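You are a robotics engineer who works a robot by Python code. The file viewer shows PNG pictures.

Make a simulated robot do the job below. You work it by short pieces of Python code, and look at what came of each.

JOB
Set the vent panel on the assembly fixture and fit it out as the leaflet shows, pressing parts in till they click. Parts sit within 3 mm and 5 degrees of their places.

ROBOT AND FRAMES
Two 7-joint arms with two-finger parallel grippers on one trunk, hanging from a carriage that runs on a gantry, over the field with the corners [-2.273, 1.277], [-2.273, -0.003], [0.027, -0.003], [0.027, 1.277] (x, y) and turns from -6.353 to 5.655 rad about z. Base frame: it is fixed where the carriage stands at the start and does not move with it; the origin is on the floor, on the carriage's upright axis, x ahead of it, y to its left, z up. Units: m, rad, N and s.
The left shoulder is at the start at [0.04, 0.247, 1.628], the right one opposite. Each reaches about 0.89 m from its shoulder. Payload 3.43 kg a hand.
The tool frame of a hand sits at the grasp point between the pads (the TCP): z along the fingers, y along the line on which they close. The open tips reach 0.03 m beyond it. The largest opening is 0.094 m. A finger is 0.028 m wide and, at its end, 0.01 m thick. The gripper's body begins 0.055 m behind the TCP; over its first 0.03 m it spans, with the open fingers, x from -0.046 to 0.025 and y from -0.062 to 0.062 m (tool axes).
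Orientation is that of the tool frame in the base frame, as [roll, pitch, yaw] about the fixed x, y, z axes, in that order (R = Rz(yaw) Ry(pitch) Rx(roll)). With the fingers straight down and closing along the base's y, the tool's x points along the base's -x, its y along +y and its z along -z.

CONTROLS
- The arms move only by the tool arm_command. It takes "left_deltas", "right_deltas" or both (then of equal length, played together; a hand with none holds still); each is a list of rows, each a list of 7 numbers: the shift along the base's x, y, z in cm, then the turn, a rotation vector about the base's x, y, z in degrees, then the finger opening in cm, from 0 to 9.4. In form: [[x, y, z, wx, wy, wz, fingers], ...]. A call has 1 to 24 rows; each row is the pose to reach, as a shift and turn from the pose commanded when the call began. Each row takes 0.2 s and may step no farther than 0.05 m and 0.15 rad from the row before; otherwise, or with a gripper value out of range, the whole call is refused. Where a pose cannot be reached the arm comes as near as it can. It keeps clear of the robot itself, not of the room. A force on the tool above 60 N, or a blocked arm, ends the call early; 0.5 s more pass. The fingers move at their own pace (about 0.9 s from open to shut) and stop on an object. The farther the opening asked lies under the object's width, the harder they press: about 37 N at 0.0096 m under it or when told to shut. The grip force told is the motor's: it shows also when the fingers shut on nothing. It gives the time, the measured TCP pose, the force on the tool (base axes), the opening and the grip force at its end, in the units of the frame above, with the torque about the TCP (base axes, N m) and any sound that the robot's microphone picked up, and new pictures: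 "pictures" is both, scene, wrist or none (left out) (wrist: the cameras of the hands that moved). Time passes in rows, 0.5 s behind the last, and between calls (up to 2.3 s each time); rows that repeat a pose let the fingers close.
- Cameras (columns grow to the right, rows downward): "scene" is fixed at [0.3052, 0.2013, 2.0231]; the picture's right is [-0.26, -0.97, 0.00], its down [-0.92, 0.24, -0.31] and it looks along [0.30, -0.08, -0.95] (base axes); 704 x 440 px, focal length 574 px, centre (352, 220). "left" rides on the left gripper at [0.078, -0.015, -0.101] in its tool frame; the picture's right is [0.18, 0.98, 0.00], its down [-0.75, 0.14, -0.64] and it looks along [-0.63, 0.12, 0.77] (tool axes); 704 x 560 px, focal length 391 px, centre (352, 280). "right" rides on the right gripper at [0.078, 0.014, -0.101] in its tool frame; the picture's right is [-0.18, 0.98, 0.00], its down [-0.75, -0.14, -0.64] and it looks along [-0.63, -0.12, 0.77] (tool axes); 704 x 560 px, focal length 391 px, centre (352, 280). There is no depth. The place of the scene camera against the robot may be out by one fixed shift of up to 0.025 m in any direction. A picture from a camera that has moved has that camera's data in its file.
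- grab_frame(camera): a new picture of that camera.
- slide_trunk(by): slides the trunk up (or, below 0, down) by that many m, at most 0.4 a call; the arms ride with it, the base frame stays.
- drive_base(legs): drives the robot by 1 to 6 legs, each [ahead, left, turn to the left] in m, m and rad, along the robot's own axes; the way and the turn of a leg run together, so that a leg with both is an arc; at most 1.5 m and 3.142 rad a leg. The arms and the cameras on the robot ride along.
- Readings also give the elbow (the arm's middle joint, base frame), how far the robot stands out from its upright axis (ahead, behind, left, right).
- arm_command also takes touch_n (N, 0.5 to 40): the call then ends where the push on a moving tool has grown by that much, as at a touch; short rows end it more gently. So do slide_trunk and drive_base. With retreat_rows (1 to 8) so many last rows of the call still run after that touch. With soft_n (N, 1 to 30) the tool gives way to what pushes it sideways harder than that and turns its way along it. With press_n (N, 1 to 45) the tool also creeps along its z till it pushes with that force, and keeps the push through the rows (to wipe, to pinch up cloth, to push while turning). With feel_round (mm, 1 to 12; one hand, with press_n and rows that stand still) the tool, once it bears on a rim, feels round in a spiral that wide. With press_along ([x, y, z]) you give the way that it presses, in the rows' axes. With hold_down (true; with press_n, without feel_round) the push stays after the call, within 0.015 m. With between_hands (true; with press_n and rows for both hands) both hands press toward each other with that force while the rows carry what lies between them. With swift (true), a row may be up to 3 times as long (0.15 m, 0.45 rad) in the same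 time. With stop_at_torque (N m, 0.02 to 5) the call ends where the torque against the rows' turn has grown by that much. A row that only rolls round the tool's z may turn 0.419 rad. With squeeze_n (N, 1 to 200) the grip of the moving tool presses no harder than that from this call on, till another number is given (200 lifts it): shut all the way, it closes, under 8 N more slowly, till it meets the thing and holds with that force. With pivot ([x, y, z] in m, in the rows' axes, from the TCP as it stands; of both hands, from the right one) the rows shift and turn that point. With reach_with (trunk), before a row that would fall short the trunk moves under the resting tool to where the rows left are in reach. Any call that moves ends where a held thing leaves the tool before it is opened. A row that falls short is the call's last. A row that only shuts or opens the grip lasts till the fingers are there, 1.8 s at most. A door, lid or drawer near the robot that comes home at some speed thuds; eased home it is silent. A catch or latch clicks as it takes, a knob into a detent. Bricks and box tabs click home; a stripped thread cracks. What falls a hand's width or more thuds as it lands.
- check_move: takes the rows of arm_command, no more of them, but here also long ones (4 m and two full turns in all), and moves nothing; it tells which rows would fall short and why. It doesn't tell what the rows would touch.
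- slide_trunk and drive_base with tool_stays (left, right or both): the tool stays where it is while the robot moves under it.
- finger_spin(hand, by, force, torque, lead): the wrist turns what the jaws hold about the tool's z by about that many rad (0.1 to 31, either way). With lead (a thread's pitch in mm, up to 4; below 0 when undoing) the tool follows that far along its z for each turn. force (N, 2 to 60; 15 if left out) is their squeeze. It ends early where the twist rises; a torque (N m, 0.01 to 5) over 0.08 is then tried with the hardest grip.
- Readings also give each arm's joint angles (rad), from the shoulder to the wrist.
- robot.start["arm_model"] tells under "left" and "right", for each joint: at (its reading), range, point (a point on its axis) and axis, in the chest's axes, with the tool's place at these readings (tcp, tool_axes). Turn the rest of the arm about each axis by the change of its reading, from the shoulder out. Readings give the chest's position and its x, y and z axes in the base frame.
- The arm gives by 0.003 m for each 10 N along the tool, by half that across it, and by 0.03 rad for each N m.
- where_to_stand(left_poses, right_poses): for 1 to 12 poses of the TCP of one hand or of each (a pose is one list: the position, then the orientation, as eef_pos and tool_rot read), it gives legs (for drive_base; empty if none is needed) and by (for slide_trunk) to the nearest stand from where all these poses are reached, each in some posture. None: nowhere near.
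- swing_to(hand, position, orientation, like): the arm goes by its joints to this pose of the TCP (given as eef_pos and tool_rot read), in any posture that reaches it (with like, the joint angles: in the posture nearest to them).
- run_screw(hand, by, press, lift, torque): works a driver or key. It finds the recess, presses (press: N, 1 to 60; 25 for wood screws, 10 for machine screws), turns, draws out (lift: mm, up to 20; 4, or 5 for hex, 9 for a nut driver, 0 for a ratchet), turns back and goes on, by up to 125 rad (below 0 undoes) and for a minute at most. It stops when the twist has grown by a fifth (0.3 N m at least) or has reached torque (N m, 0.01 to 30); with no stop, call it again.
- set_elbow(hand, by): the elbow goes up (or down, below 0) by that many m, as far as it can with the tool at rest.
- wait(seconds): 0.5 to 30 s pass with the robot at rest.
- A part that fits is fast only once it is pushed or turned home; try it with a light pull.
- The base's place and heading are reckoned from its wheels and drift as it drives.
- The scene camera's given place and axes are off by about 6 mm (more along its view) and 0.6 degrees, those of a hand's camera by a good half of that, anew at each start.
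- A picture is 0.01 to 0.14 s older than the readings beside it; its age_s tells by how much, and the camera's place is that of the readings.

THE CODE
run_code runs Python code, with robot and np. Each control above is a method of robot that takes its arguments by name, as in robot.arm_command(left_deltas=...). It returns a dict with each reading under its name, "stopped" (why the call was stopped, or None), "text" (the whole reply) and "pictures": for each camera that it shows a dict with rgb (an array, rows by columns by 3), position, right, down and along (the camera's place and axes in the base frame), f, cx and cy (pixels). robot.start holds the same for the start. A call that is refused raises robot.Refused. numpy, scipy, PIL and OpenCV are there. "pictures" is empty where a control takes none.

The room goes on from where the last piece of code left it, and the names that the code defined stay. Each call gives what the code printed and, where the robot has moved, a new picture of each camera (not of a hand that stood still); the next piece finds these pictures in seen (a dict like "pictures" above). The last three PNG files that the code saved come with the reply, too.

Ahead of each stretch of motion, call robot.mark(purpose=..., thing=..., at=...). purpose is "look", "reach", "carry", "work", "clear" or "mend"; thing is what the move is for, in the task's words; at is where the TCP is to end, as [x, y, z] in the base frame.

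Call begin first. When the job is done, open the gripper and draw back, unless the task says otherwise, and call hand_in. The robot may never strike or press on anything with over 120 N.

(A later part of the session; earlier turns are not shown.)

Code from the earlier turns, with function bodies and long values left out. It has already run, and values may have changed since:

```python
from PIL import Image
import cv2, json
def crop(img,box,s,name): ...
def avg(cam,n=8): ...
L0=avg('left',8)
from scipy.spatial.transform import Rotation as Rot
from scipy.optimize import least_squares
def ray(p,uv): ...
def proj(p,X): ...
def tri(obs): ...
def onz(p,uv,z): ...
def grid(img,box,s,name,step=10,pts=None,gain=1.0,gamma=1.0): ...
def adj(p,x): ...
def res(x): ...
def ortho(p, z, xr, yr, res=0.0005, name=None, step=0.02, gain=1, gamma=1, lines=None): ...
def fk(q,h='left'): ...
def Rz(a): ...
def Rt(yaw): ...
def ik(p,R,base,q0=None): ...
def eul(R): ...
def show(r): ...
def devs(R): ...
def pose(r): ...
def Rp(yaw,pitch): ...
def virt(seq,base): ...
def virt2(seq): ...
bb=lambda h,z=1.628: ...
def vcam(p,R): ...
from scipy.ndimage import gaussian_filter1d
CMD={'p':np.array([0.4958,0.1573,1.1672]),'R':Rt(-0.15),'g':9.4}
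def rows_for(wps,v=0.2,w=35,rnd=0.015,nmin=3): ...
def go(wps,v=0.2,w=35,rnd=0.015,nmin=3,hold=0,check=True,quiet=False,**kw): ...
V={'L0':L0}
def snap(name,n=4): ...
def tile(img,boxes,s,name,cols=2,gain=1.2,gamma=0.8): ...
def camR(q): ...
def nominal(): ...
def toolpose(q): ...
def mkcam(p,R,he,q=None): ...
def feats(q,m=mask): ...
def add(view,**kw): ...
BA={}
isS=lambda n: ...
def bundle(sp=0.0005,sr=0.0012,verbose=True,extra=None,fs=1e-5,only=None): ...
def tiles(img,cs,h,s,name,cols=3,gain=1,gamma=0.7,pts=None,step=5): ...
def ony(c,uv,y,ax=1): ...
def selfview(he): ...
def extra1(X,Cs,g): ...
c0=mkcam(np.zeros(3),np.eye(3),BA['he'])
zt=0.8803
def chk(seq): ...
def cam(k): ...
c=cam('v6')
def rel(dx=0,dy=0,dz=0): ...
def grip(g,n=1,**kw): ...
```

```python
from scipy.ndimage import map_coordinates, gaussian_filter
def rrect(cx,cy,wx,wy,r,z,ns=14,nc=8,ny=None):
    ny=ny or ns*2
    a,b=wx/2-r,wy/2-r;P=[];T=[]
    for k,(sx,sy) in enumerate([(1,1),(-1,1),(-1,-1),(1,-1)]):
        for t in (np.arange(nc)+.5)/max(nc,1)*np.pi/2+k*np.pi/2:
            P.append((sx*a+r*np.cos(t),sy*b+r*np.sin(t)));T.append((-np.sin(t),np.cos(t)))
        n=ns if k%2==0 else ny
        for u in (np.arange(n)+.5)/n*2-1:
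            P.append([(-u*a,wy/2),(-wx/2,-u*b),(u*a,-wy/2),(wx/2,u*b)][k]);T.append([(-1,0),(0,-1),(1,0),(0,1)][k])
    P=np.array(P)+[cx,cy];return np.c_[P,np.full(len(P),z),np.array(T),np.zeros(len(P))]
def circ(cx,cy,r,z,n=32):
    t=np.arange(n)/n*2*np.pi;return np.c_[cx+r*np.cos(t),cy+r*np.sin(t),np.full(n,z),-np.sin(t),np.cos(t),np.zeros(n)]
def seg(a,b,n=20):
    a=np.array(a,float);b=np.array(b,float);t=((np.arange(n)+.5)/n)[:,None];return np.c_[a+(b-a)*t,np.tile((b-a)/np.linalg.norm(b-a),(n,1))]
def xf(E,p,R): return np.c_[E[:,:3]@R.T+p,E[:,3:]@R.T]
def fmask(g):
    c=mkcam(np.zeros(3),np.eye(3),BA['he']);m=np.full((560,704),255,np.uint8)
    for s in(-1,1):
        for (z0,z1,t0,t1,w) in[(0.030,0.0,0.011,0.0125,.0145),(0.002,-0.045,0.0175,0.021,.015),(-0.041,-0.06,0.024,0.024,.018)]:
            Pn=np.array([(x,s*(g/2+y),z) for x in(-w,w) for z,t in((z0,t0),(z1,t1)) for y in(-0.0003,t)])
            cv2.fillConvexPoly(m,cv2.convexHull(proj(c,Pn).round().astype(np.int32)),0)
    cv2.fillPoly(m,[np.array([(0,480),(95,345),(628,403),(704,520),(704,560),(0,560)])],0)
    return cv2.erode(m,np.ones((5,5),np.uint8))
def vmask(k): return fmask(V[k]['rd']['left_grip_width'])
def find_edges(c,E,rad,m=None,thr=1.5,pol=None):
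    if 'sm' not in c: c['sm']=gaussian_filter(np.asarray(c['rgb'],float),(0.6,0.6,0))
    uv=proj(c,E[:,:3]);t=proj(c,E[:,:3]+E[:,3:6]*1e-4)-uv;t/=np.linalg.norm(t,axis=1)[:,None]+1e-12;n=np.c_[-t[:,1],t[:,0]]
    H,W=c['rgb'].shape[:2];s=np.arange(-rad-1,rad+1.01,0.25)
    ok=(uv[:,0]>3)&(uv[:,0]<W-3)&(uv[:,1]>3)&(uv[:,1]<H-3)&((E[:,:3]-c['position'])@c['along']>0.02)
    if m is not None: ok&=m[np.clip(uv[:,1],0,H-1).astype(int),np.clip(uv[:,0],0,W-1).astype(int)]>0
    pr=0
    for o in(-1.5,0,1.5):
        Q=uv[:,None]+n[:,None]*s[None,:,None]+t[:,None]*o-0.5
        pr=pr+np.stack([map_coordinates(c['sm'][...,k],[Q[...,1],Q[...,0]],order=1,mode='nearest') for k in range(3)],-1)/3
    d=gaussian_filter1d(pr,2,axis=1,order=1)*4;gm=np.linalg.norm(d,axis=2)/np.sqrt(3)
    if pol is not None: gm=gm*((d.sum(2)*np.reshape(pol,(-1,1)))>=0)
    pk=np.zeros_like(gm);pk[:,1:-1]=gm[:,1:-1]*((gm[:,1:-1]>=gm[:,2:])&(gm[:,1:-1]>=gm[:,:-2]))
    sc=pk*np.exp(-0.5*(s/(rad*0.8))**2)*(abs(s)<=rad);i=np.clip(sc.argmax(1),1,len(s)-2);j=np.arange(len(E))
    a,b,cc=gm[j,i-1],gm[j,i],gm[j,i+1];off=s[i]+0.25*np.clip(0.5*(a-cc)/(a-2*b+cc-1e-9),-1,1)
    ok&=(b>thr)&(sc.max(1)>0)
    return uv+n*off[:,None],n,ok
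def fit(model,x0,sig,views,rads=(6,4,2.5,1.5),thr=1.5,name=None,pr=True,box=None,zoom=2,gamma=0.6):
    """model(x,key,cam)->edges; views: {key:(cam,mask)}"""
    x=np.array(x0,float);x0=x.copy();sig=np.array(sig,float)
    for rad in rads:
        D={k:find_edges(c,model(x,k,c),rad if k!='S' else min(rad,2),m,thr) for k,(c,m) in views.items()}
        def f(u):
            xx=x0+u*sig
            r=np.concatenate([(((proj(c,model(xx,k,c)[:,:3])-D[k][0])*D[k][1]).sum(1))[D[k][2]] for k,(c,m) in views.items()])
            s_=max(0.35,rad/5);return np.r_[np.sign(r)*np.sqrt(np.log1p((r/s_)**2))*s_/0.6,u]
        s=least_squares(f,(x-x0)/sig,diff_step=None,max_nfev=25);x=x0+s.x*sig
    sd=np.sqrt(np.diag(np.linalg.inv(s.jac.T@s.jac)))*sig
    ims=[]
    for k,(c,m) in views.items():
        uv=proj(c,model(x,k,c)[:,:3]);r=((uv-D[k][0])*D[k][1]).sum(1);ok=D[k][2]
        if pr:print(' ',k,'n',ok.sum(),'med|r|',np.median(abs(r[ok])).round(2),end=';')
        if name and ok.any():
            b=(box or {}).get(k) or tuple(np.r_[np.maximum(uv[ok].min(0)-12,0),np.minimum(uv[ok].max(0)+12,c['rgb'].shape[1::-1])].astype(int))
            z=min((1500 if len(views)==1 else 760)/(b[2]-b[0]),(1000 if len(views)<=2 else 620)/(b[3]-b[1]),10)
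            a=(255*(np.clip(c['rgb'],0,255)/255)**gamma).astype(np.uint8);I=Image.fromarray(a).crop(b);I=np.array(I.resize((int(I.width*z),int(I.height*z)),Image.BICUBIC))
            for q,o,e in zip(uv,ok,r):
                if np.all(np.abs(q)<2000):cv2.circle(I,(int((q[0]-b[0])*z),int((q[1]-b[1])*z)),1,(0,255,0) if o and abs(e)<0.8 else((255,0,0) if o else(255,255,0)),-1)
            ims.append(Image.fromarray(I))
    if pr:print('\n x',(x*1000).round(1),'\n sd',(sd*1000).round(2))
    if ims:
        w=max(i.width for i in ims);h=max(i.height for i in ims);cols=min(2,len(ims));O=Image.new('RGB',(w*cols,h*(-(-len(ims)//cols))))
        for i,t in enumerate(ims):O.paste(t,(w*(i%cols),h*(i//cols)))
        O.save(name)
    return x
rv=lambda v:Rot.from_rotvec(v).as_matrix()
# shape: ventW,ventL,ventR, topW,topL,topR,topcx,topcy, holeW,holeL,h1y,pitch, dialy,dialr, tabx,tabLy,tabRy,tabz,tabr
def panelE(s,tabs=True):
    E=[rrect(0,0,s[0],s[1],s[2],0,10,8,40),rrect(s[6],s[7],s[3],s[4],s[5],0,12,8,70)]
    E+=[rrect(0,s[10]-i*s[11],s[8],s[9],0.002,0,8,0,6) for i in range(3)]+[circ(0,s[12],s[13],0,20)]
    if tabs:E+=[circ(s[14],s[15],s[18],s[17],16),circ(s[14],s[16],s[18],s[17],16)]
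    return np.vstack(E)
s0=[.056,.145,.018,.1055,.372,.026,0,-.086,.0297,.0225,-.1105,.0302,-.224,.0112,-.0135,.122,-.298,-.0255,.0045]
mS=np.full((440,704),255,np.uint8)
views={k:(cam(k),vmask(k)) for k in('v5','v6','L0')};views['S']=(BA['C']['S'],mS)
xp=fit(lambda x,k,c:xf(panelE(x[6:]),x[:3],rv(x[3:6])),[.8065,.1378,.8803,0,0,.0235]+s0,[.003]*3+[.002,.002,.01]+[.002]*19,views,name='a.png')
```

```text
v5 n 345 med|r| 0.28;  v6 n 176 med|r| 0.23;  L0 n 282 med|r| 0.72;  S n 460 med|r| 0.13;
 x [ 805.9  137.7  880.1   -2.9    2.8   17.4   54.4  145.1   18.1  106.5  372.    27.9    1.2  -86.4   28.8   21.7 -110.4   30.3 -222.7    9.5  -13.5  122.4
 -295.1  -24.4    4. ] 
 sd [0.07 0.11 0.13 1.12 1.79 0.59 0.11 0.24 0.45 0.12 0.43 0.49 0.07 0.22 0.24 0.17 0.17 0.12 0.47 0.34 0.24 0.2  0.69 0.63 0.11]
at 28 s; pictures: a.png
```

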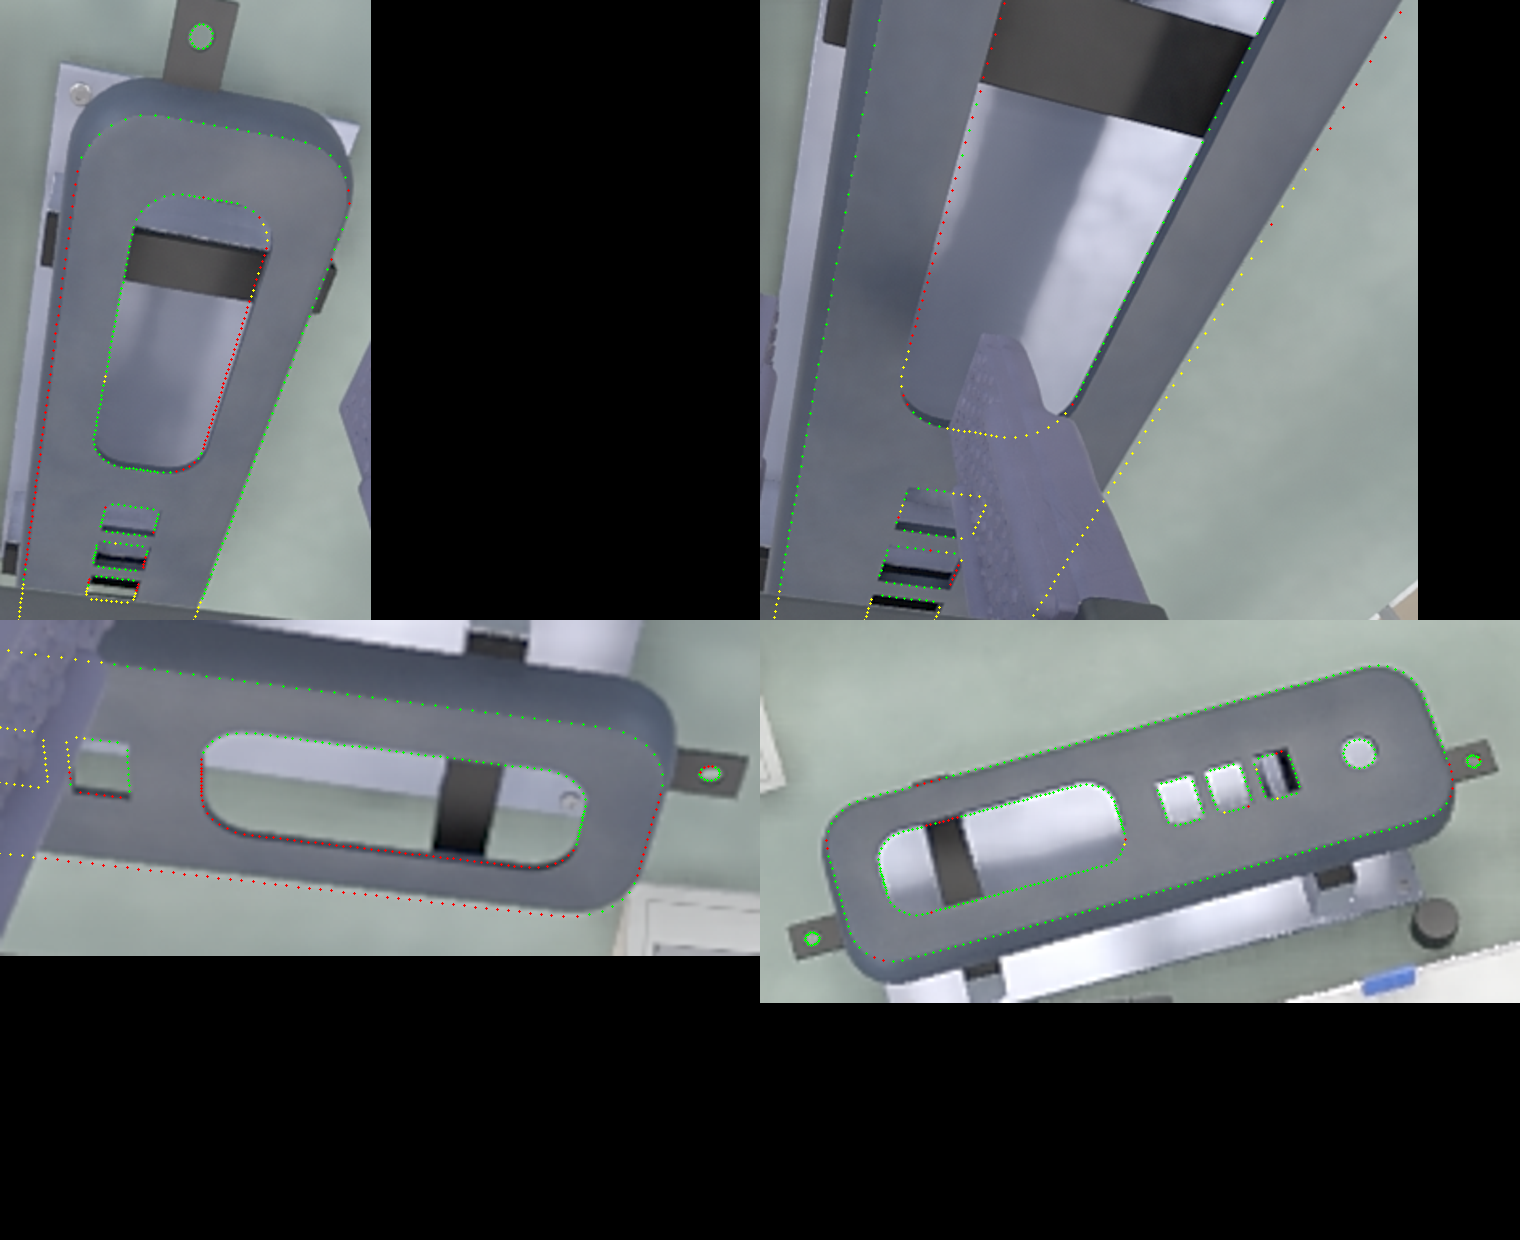

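```python
def facing(E,c):
    # True where the outward normal (ccw outline) points to the camera
    n=np.c_[E[:,4],-E[:,3],np.zeros(len(E))];return ((c['position']-E[:,:3])*n).sum(1)>0
def panelM(s,p,R,c,pn,Rn,top=True):
    Hh=np.vstack([rrect(0,0,s[0],s[1],s[2],0,10,8,40)]+[rrect(0,s[10]-i*s[11],s[8],s[9],0.002,0,8,0,6) for i in range(3)]+[circ(0,s[12],s[13],0,20)])
    Hn=np.vstack([rrect(0,0,s0[0],s0[1],s0[2],0,10,8,40)]+[rrect(0,s0[10]-i*s0[11],s0[8],s0[9],0.002,0,8,0,6) for i in range(3)]+[circ(0,s0[12],s0[13],0,20)])
    wall=~facing(xf(Hn,pn,Rn),c);Lo=Hh.copy();Lo[wall,2]-=s[19]
    E=[Lo,rrect(s[6],s[7],s[3],s[4],s[5],0,12,8,70),circ(s[14],s[15],s[18],s[17],16),circ(s[14],s[16],s[18],s[17],16)]
    if top:E.append(Hh[wall])
    return xf(np.vstack(E),p,R)
def pert(E,e,c):
    return xf(np.c_[E[:,:3]-c['position'],E[:,3:]],c['position']+e[:3],rv(e[3:]))
s0=[.0565,.1455,.018,.105,.372,.027,0,-.086,.0297,.0225,-.1105,.0302,-.223,.0105,-.0135,.122,-.296,-.0255,.0042,.003]
ks=['v5','v6','v7','L0','S'];views={k:(cam(k),vmask(k) if k!='S' else mS) for k in ks}
pn=np.array([.8065,.1378,.8803]);Rn=rv([0,0,.021])
xp=fit(lambda x,k,c:pert(panelM(x[6:26],x[:3],rv(x[3:6]),c,pn,Rn,k in('v6','v7')),x[26+6*ks.index(k):32+6*ks.index(k)],c),list(pn)+[0,0,.021]+s0+[0]*30,[.003]*3+[.001,.001,.01]+[.002]*20+([.0005]*3+[.0012]*3)*5,views,rads=(4,2.5,1.5,1.2),name='a.png')
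PS=xp[6:26]
```

```text
v5 n 350 med|r| 0.25;  v6 n 256 med|r| 0.14;  v7 n 160 med|r| 0.08;  L0 n 282 med|r| 0.2;  S n 459 med|r| 0.15;
 x [ 807.5  137.1  879.6   -0.     0.2   16.9   57.7  145.7   19.2  105.5  372.6   27.4   -0.3  -86.4   30.3   22.  -110.8   30.4 -223.4   10.3  -15.3  122.7
 -295.1  -24.6    4.     4.9   -0.     0.3    0.2   -0.1   -0.5    0.8   -0.4    0.1    0.1    0.3    0.7   -0.6    0.2   -0.8   -0.3    0.     0.3   -1.5
    0.3    0.4   -0.     0.8   -0.     0.8   -0.1    0.1    0.1   -0.1   -0.3    1.1] 
 sd [0.33 0.33 0.42 0.8  0.96 0.72 0.11 0.25 0.32 0.18 0.5  0.54 0.04 0.23 0.18 0.16 0.18 0.12 0.54 0.36 0.26 0.25 0.69 0.64 0.12 0.06 0.35 0.36 0.37 0.91 1.05
 0.79 0.31 0.34 0.32 0.93 1.1  0.76 0.3  0.34 0.33 0.97 1.13 0.78 0.42 0.42 0.43 0.89 0.79 0.89 0.48 0.48 0.49 0.53 0.45 0.77]
at 28 s; pictures: a.png
```

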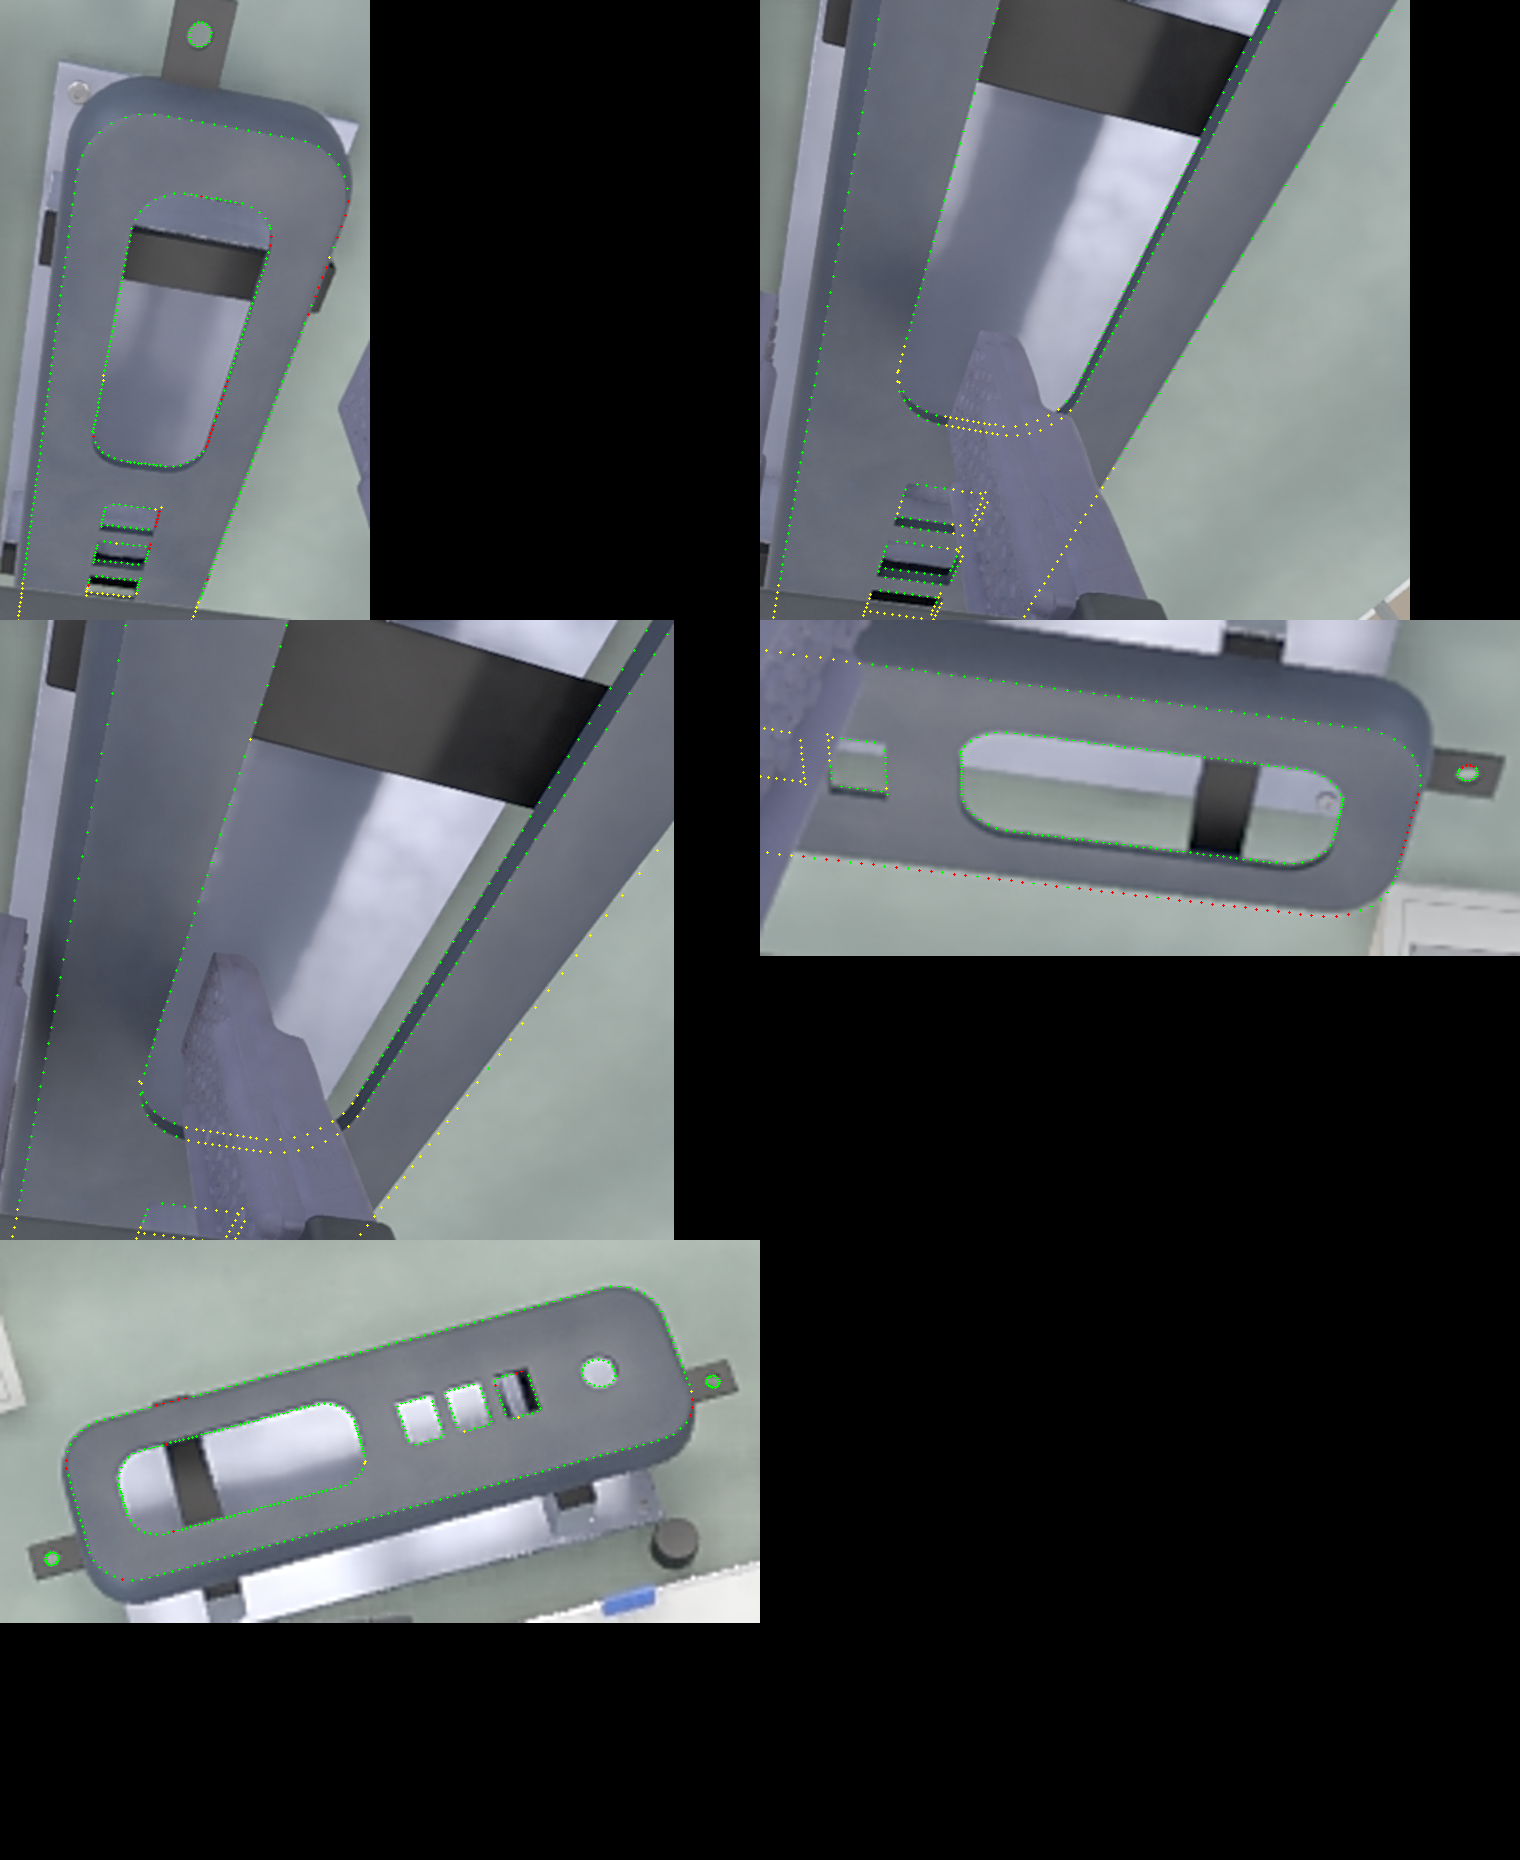

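```python
s0=list(PS);s0[3]=.1045;s0[6]=-0.0008
xp=fit(lambda x,k,c:pert(panelM(x[6:26],x[:3],rv(x[3:6]),c,pn,Rn,k in('v6','v7')),x[26+6*ks.index(k):32+6*ks.index(k)],c),list(xp[:3])+[0,0,.017]+s0+[0]*30,[.003]*3+[.01,.03,.01]+[.002]*20+([.0005]*3+[.0012]*3)*5,views,rads=(4,2.5,1.5,1.2),name='a.png')
PS=xp[6:26]
S1=avg('scene',8)
tiles(S1['rgb'],[(284,264),(481,212),(265,172),(448,121),(438,187,L0['rgb']),(25,16,V['v5']['rgb'])],16,14,'b.png',gamma=1.5)
```

```text
v5 n 349 med|r| 0.21;  v6 n 256 med|r| 0.14;  v7 n 161 med|r| 0.07;  L0 n 281 med|r| 0.23;  S n 457 med|r| 0.15;
 x [ 807.6  137.   879.4    0.3    6.6   16.7   58.   145.8   19.4  105.8  372.7   27.    -0.2  -86.4   30.5   22.  -110.9   30.5 -223.5   10.3  -15.5  122.7
 -294.8  -24.2    4.     4.9    0.     0.3    0.3    0.1   -0.7    0.5   -0.4    0.    -0.     0.2    0.6   -0.4    0.2   -0.8   -0.3   -0.1    0.4   -1.3
    0.2    0.4   -0.1    0.8   -0.1    0.9   -0.     0.1    0.    -0.1   -0.2    1.2] 
 sd [0.33 0.34 0.43 1.29 3.44 0.78 0.14 0.25 0.33 0.23 0.52 0.59 0.05 0.24 0.18 0.17 0.19 0.13 0.55 0.36 0.27 0.25 0.7  0.67 0.12 0.07 0.35 0.36 0.37 0.91 1.05
 0.79 0.31 0.34 0.32 0.96 1.1  0.76 0.31 0.34 0.33 1.01 1.13 0.78 0.43 0.42 0.43 0.92 0.81 0.9  0.48 0.48 0.49 0.54 0.45 0.78]
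at 28 s; pictures: a.png, b.png
```

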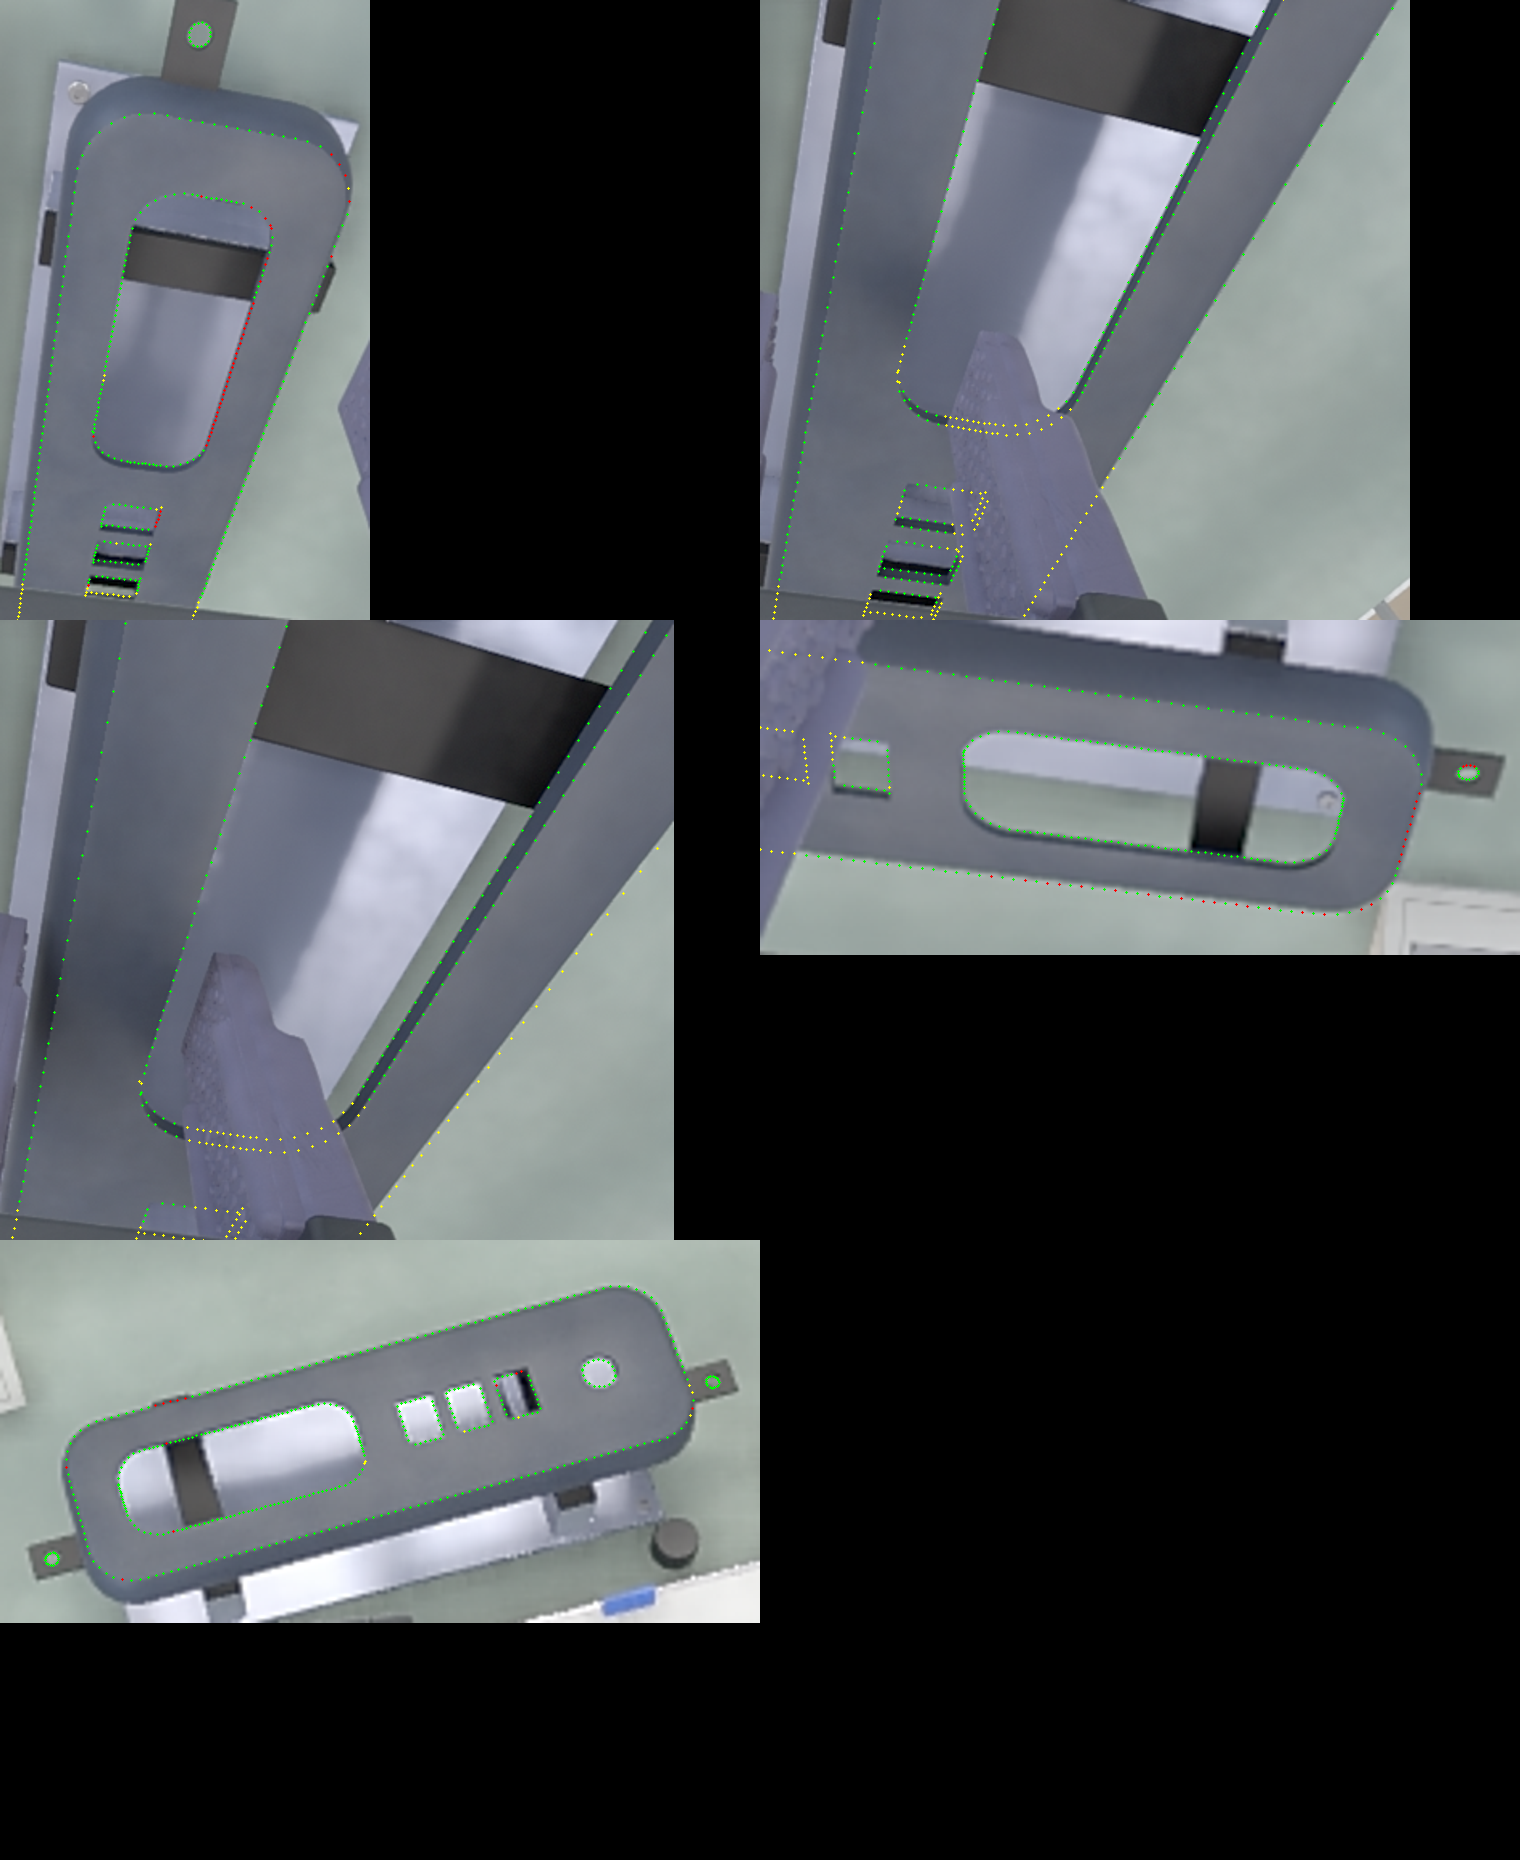

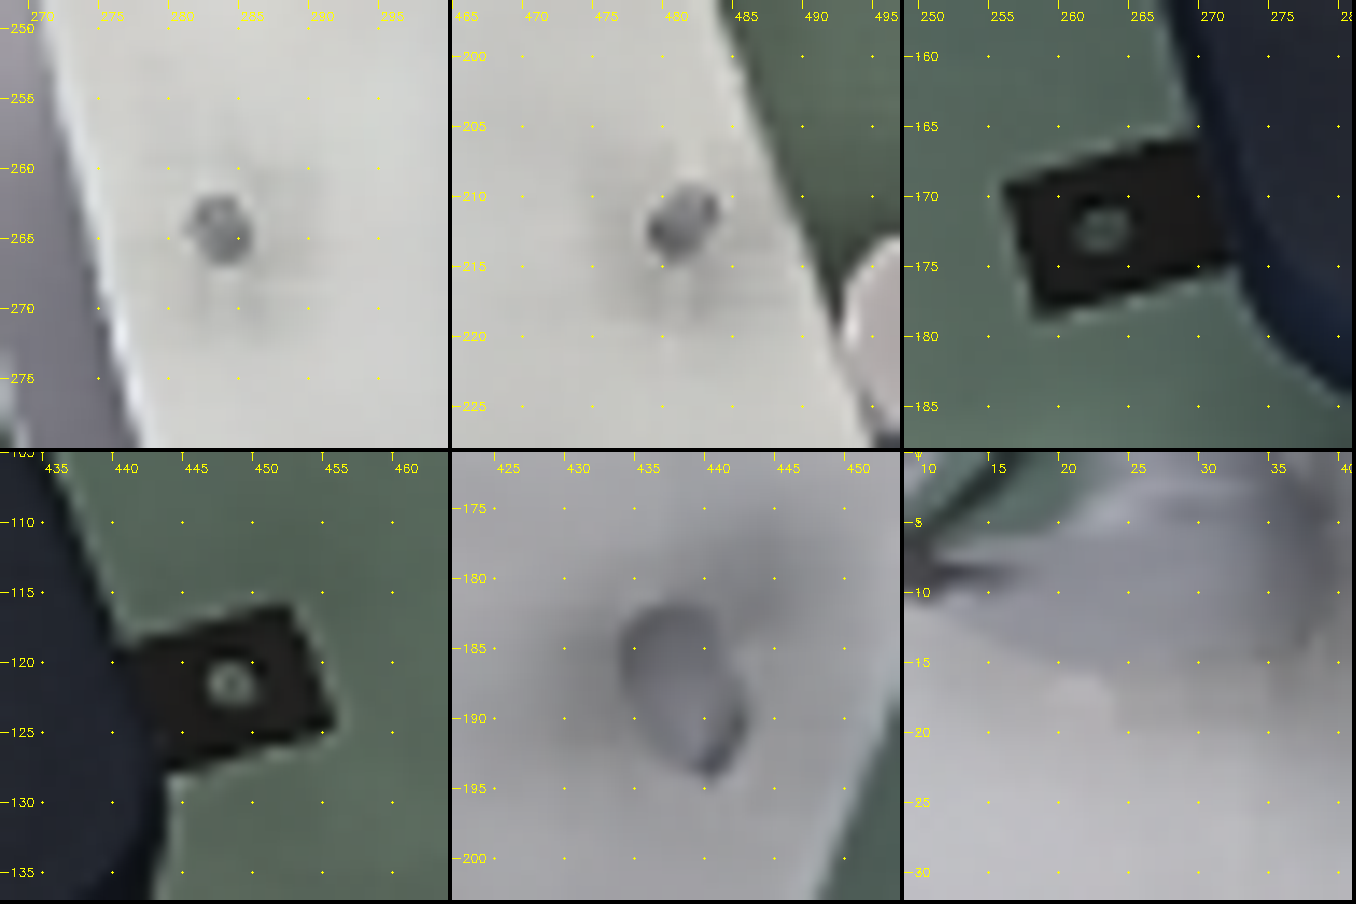

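```python
add('S',lpinb=(284.2,264.8));add('L0',lpinb=(437.6,185.4));add('v5',lpinb=(31.5,6.5))
add('v6',h1a=(378,301.8),h1d=(369.3,327.8))
bundle(extra=extra1,only=['L0'])
SC=BA['C']['S'];zp=BA['X']['lpinb'][2]
pinL=onz(SC,(284.2,264.8),0.8905);pinR=onz(SC,(480.9,212.6),0.8905);print(pinL,pinR,np.linalg.norm(pinL-pinR))
def panelM(s,p,R,c,pn,Rn,top=True):
    Hh=np.vstack([rrect(0,0,s[0],s[1],s[2],0,10,8,40)]+[rrect(0,s[10]-i*s[11],s[8],s[9],0.002,0,8,0,6) for i in range(3)]+[circ(0,s[12],s[13],0,20)])
    Hn=np.vstack([rrect(0,0,s0[0],s0[1],s0[2],0,10,8,40)]+[rrect(0,s0[10]-i*s0[11],s0[8],s0[9],0.002,0,8,0,6) for i in range(3)]+[circ(0,s0[12],s0[13],0,20)])
    wall=~facing(xf(Hn,pn,Rn),c);Lo=Hh.copy();Lo[wall,2]-=s[19]
    E=[Lo,rrect(s[6],s[7],s[3],s[4],s[5],s[20],12,8,70),circ(s[14],s[15],s[18],s[17],16),circ(s[14],s[16],s[18],s[17],16)]
    if top:E.append(Hh[wall])
    return xf(np.vstack(E),p,R)
s0=list(PS)+[-0.002];views={k:(cam(k),vmask(k) if k!='S' else mS) for k in ks}
xp=fit(lambda x,k,c:pert(panelM(x[6:27],x[:3],rv(x[3:6]),c,pn,Rn,k in('v6','v7')),x[27+6*ks.index(k):33+6*ks.index(k)],c),list(xp[:3])+[0,0,.017]+s0+[0]*30,[.003]*3+[.002,.002,.01]+[.002]*21+([.0005]*3+[.0012]*3)*5,views,rads=(4,2.5,1.5,1.2))
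PS=xp[6:27]
S1c=dict(SC);S1c.pop('sm',None);S1c['rgb']=S1['rgb']
for z in (0.876,0.878):print(onz(S1c,(263.2,172.3),z),onz(S1c,(448.5,121.6),z))
print(cam('v8')['tp'],cam('v9')['tp'],devs(cam('v9')['tR']))
xh=fit(lambda x,k,c:panelM(PS,x[:3],rv(x[3:6]),c,pn,Rn,k!='S'),xp[:6]+[.004,.002,.023,0,0,0.005],[.003]*3+[.02,.02,.02],{'v9':(cam('v9'),vmask('v9')),'S':(S1c,mS)},rads=(8,5,2.5,1.5),name='a.png')
for y in(PS[15],PS[16]):print(xh[:3]+rv(xh[3:])@[PS[14],y,PS[17]])
```

```text
prior 22.7 / 64 he [ 0.3 -1.3  5.4 -0.7  0.6 -5.  -0. ] sd [0.5 0.2 0.5 1.  1.5 1.5 0. ] drift [-0.  -0.9  0.9] S [ -5.9   8.  -12.6  -3.8  12.1  -9.3]
L0 [-0.1 -0.1  0.2 -0.3 -0.3  0.3] n 20 med 0.1
v1 [ 0.   0.  -0.2 -0.6  0.1  0. ] n 24 med 0.15
v2 [-0.  -0.1  0.2  0.1 -0.2  0.5] n 23 med 0.12
v3 [-0.2  0.4 -0.3  0.9  0.9  0.2] n 26 med 0.12
v4 [ 0.1 -0.4  0.2 -0.3 -0.3 -0.5] n 38 med 0.1
v5 [ 0.  -0.   0.1 -0.1 -0.1  0.1] n 30 med 0.12
v6 [ 0.1  0.1 -0.   0.  -0.   0.1] n 2 med 0.14
basecorner   [0.5018 0.3059 0.8111] {'L0': 0.0, 'S': 0.1}
basescrew    [0.5138 0.2972 0.8063] {'L0': 0.1, 'S': 0.3}
ltab         [0.7901 0.2597 0.8556] {'L0': 0.1, 'S': 0.0, 'v5': 0.1}
rtab         [ 0.7995 -0.159   0.8527] {'L0': 0.0, 'S': 0.1}
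redO         [ 0.7542 -0.2081  0.8232] {'L0': 0.0, 'S': 0.0}
plateNL      [0.5316 0.2813 0.89  ] {'L0': 0.1, 'S': 0.2}
plateFL      [0.6604 0.2814 0.8915] {'L0': 0.0, 'S': 0.1}
plateFR      [ 0.6627 -0.1696  0.8882] {'L0': 0.0, 'S': 0.1}
standscrew   [0.7492 0.216  0.8031] {'L0': 0.2, 'S': 0.7, 'v5': 0.2}
standcorner  [0.7382 0.226  0.7985] {'L0': 0.3, 'S': 0.5, 'v5': 0.0}
leafcorner   [0.9226 0.2551 0.798 ] {'L0': 0.1, 'S': 0.4, 'v5': 0.2}
tabc1        [0.7789 0.2723 0.8545] {'v5': 0.0, 'L0': 0.1, 'S': 0.3}
tabc2        [0.8007 0.2729 0.8564] {'v5': 0.0, 'L0': 0.1, 'S': 0.2}
h1a          [0.7931 0.0384 0.8812] {'v5': 0.1, 'L0': 0.3, 'S': 0.3, 'v6': 0.1}
h1b          [0.8228 0.0385 0.8799] {'v5': 0.1, 'L0': 0.0, 'S': 0.5}
lpintip      [0.582  0.2647 0.9062] {'v5': 0.1, 'L0': 0.4}
padc         [0.7425 0.178  0.8467] {'v5': 0.1, 'L0': 0.3, 'S': 0.1}
padd         [0.7423 0.1545 0.8499] {'v5': 1.6, 'L0': 0.2, 'S': 0.6}
standscrewR  [ 0.7546 -0.1079  0.7945] {'L0': 0.0, 'S': 0.1}
lpinb        [0.5826 0.2638 0.8897] {'S': 0.2, 'L0': 0.5, 'v5': 0.1}
[0.582  0.2638 0.8905] [ 0.5822 -0.1517  0.8905] 0.41551248352847797
  v5 n 349 med|r| 0.15;  v6 n 255 med|r| 0.12;  v7 n 179 med|r| 0.07;  L0 n 268 med|r| 0.12;  S n 459 med|r| 0.1;
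 x [ 807.   137.7  880.8    1.1    2.7   16.8   57.3  145.4   19.   106.4  372.3   26.4    0.8  -87.3   30.    21.9 -110.6   30.3 -223.3   10.3  -15.2  122.2
 -294.7  -24.6    4.     4.9   -3.1   -0.     0.1    0.1    0.2   -0.4   -0.1   -0.4    0.4    0.4    1.     0.3   -0.4    0.2   -0.5   -0.3    0.3    0.6
   -1.4    0.3    0.1   -0.2   -0.2    0.6    0.5   -0.    -0.     0.1   -0.8   -0.1    1.4] 
 sd [0.33 0.33 0.42 1.04 1.75 0.75 0.11 0.24 0.3  0.2  0.51 0.5  0.1  0.25 0.17 0.16 0.17 0.12 0.54 0.36 0.28 0.25 0.69 0.7  0.13 0.06 0.22 0.35 0.36 0.36 0.9
 1.04 0.78 0.31 0.33 0.32 0.94 1.08 0.75 0.3  0.33 0.33 0.97 1.09 0.78 0.43 0.42 0.43 0.88 0.78 0.88 0.48 0.48 0.49 0.53 0.45 0.76]
[0.7933 0.261  0.876 ] [ 0.8034 -0.1572  0.876 ]
[0.7924 0.2609 0.878 ] [ 0.8025 -0.1565  0.878 ]
[0.7671 0.1016 0.9018] [0.768  0.1036 0.9251] [  0.25     0.1043 -88.3759]
  v9 n 143 med|r| 0.09;  S n 423 med|r| 0.38;
 x [810.5 138.6 905.4   4.1  -7.8  18.9] 
 sd [0.06 0.17 0.14 1.94 2.42 1.18]
[0.7932 0.2606 0.8811]
[ 0.8011 -0.1563  0.8795]
at 28 s; pictures: a.png
```

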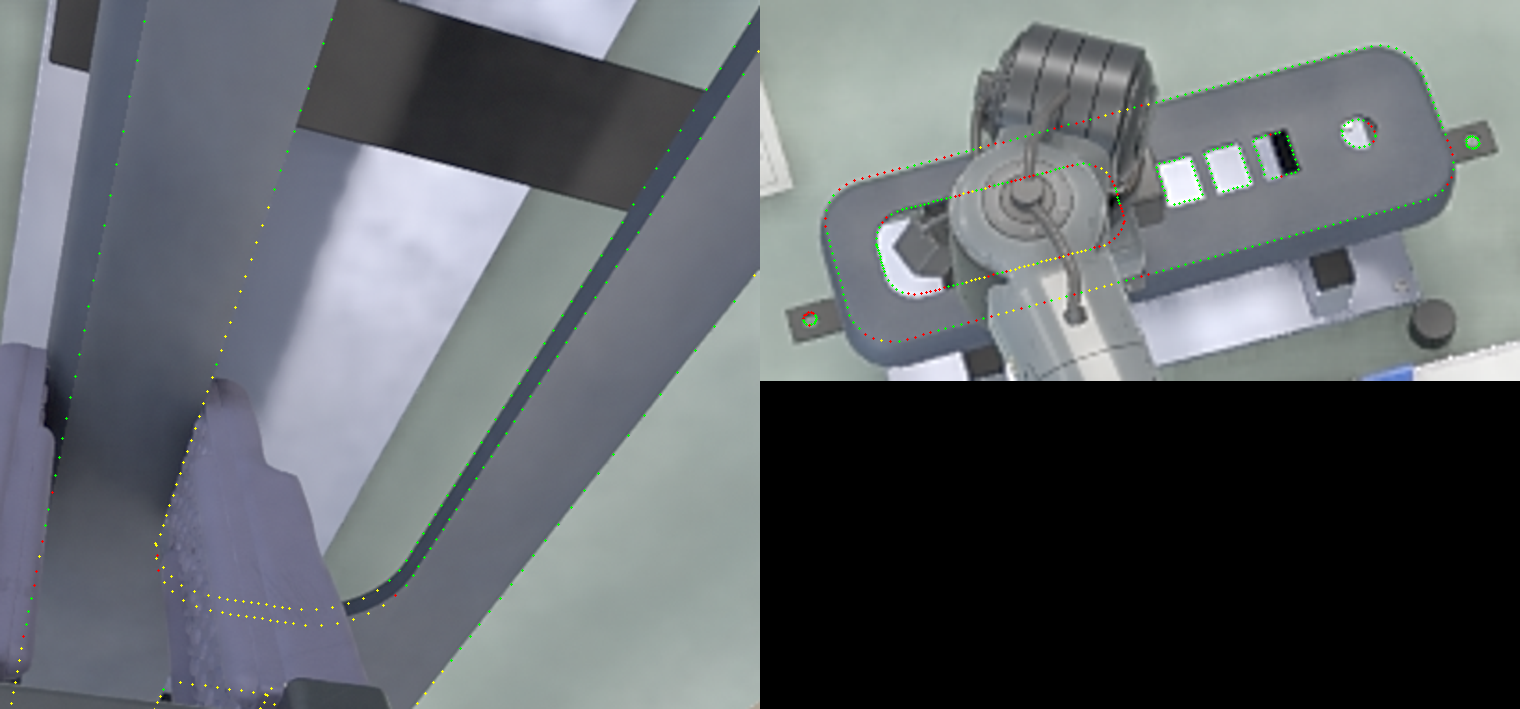

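```python
CMD['p']=CMD['p']+np.array([-0.0005,0.0019,-0.0013])
R1=Rt(-89.7)
go([((0.762,0.1025,0.968),None,None),((0.565,0.108,0.970),R1,None),((0.554,0.108,0.958),R1,None)],v=0.12,rnd=0.008)
snap('v10');S1=avg('scene',8)
def scam(img):
    c=dict(BA['C']['S']);c.pop('sm',None);c['rgb']=img['rgb'];return c
S1c=scam(S1)
print(cam('v10')['tp'],devs(cam('v10')['tR']))
tiles(S1['rgb'],[(284,262),(482,210)],16,20,'b.png',gamma=0.8,cols=2,pts=proj(S1c,np.array([[*pinL[:2],0.912],[*pinR[:2],0.912]])))
```

```text
time_s: 31.8 | left_eef_pos: [0.5514, 0.1077, 0.9562] | left_force: [0.0, -0.1, -2.6] | left_wrist_torque: [0.15, 0.11, -0.01] | left_grip_width: 0.0281 | left_gripper_force: 37.2 | left_joint angles: [-0.216, -0.188, 0.951, 1.965, 0.52, -1.707, -1.955] | left joints allow a turn about the tool's z of: [0.873, -1.571] | robot x, y, heading: [0.0224, 0.0039, -1.083] | chest position: [0.0235, 0.0023, 1.4687]
   rot dev (deg, about base x,y / yaw): [  0.06   0.09 -89.42]
   meas-cmd mm [-2.6 -0.3 -1.8]
[0.5522 0.1084 0.9561] [  0.1006   0.0823 -89.4162]
at 32 s; pictures: scene, left, b.png
```

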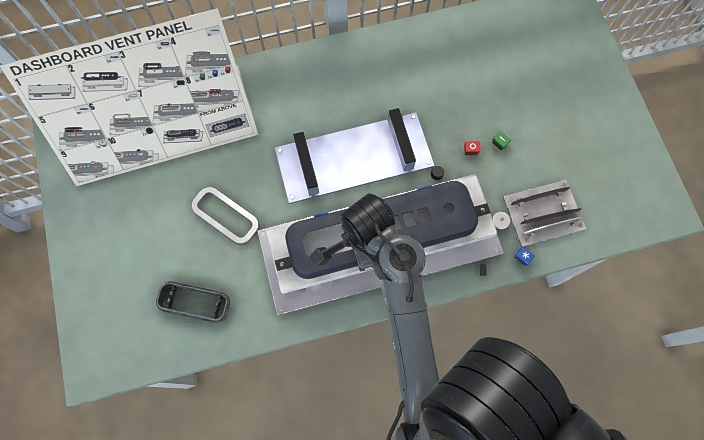

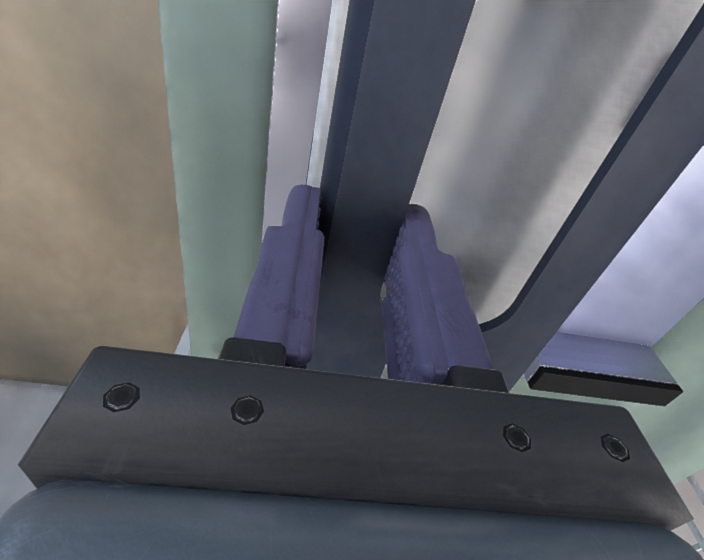

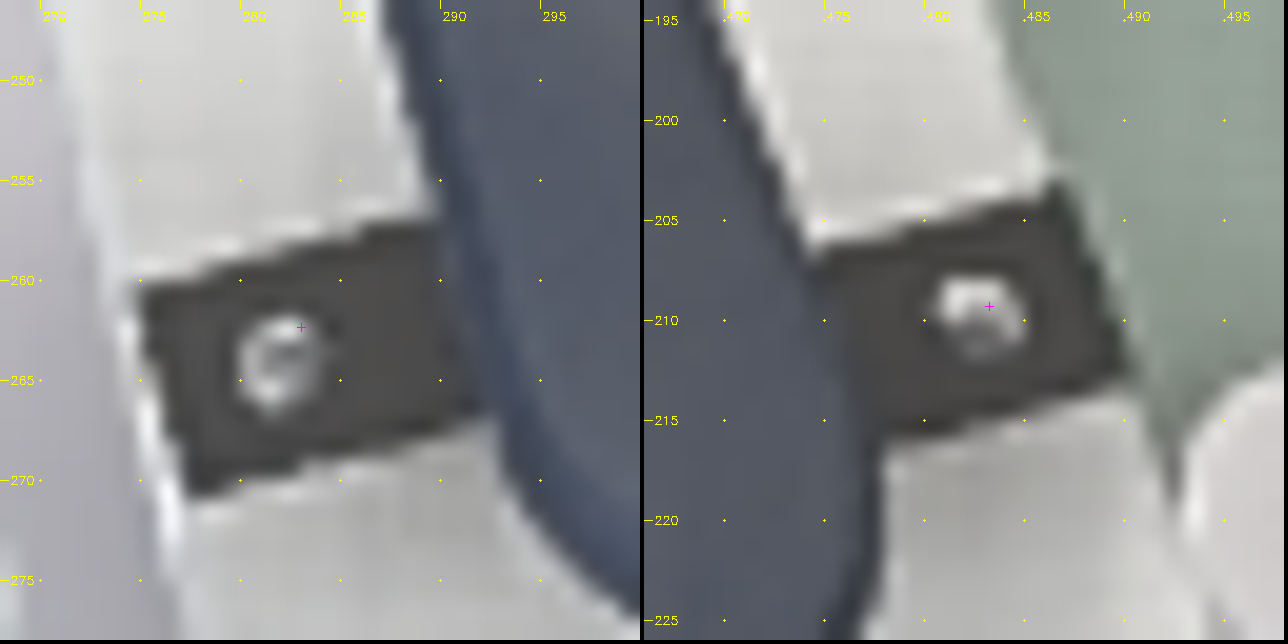

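```python
for z in(0.909,0.911,0.913):
    a=onz(S1c,(282.1,264.1),z);b=onz(S1c,(482.8,209.8),z);print(z,((a-pinL)*1000).round(1),((b-pinR)*1000).round(1))
```

```text
0.909 [-2.2  2.7 18.5] [-0.   0.3 18.5]
0.911 [-2.7  2.6 20.5] [-0.6  0.9 20.5]
0.913 [-3.2  2.5 22.5] [-1.1  1.6 22.5]
at 32 s; pictures: none, as the robot has not moved
```

```python
r=go([(rel(2.3,-1.5,-2),Rt(-90.0),None),(rel(2.3,-1.5,-23),None,None)],v=0.012,rnd=0,touch_n=6)
snap('v11');S1=avg('scene',6);S1c=scam(S1)
print(cam('v11')['tp'],devs(cam('v11')['tR']))
tiles(S1['rgb'],[(284,262),(482,210),(321,215),(424,188)],16,16,'b.png',gamma=0.8,cols=2,pts=proj(S1c,np.array([[*pinL[:2],0.893],[*pinR[:2],0.893]])))
```

```text
time_s: 34.6 | left_eef_pos: [0.5554, 0.1055, 0.9362] | left_force: [-2.8, 4.0, 1.4] | left_wrist_torque: [-0.03, 0.32, -0.08] | left_grip_width: 0.028 | left_gripper_force: 36.2 | left_joint angles: [-0.173, -0.206, 0.986, 1.902, 0.506, -1.644, -1.99] | left joints allow a turn about the tool's z of: [0.698, -5.585] | robot x, y, heading: [0.0224, 0.0039, -1.083] | chest position: [0.0234, 0.0024, 1.4688]
   rot dev (deg, about base x,y / yaw): [ -0.29  -0.03 -89.99]
   meas-cmd mm [-0.9 -1.   1.2]
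[0.5561 0.1056 0.936 ] [ -0.2327  -0.083  -89.9712]
at 35 s; pictures: scene, left, b.png
```

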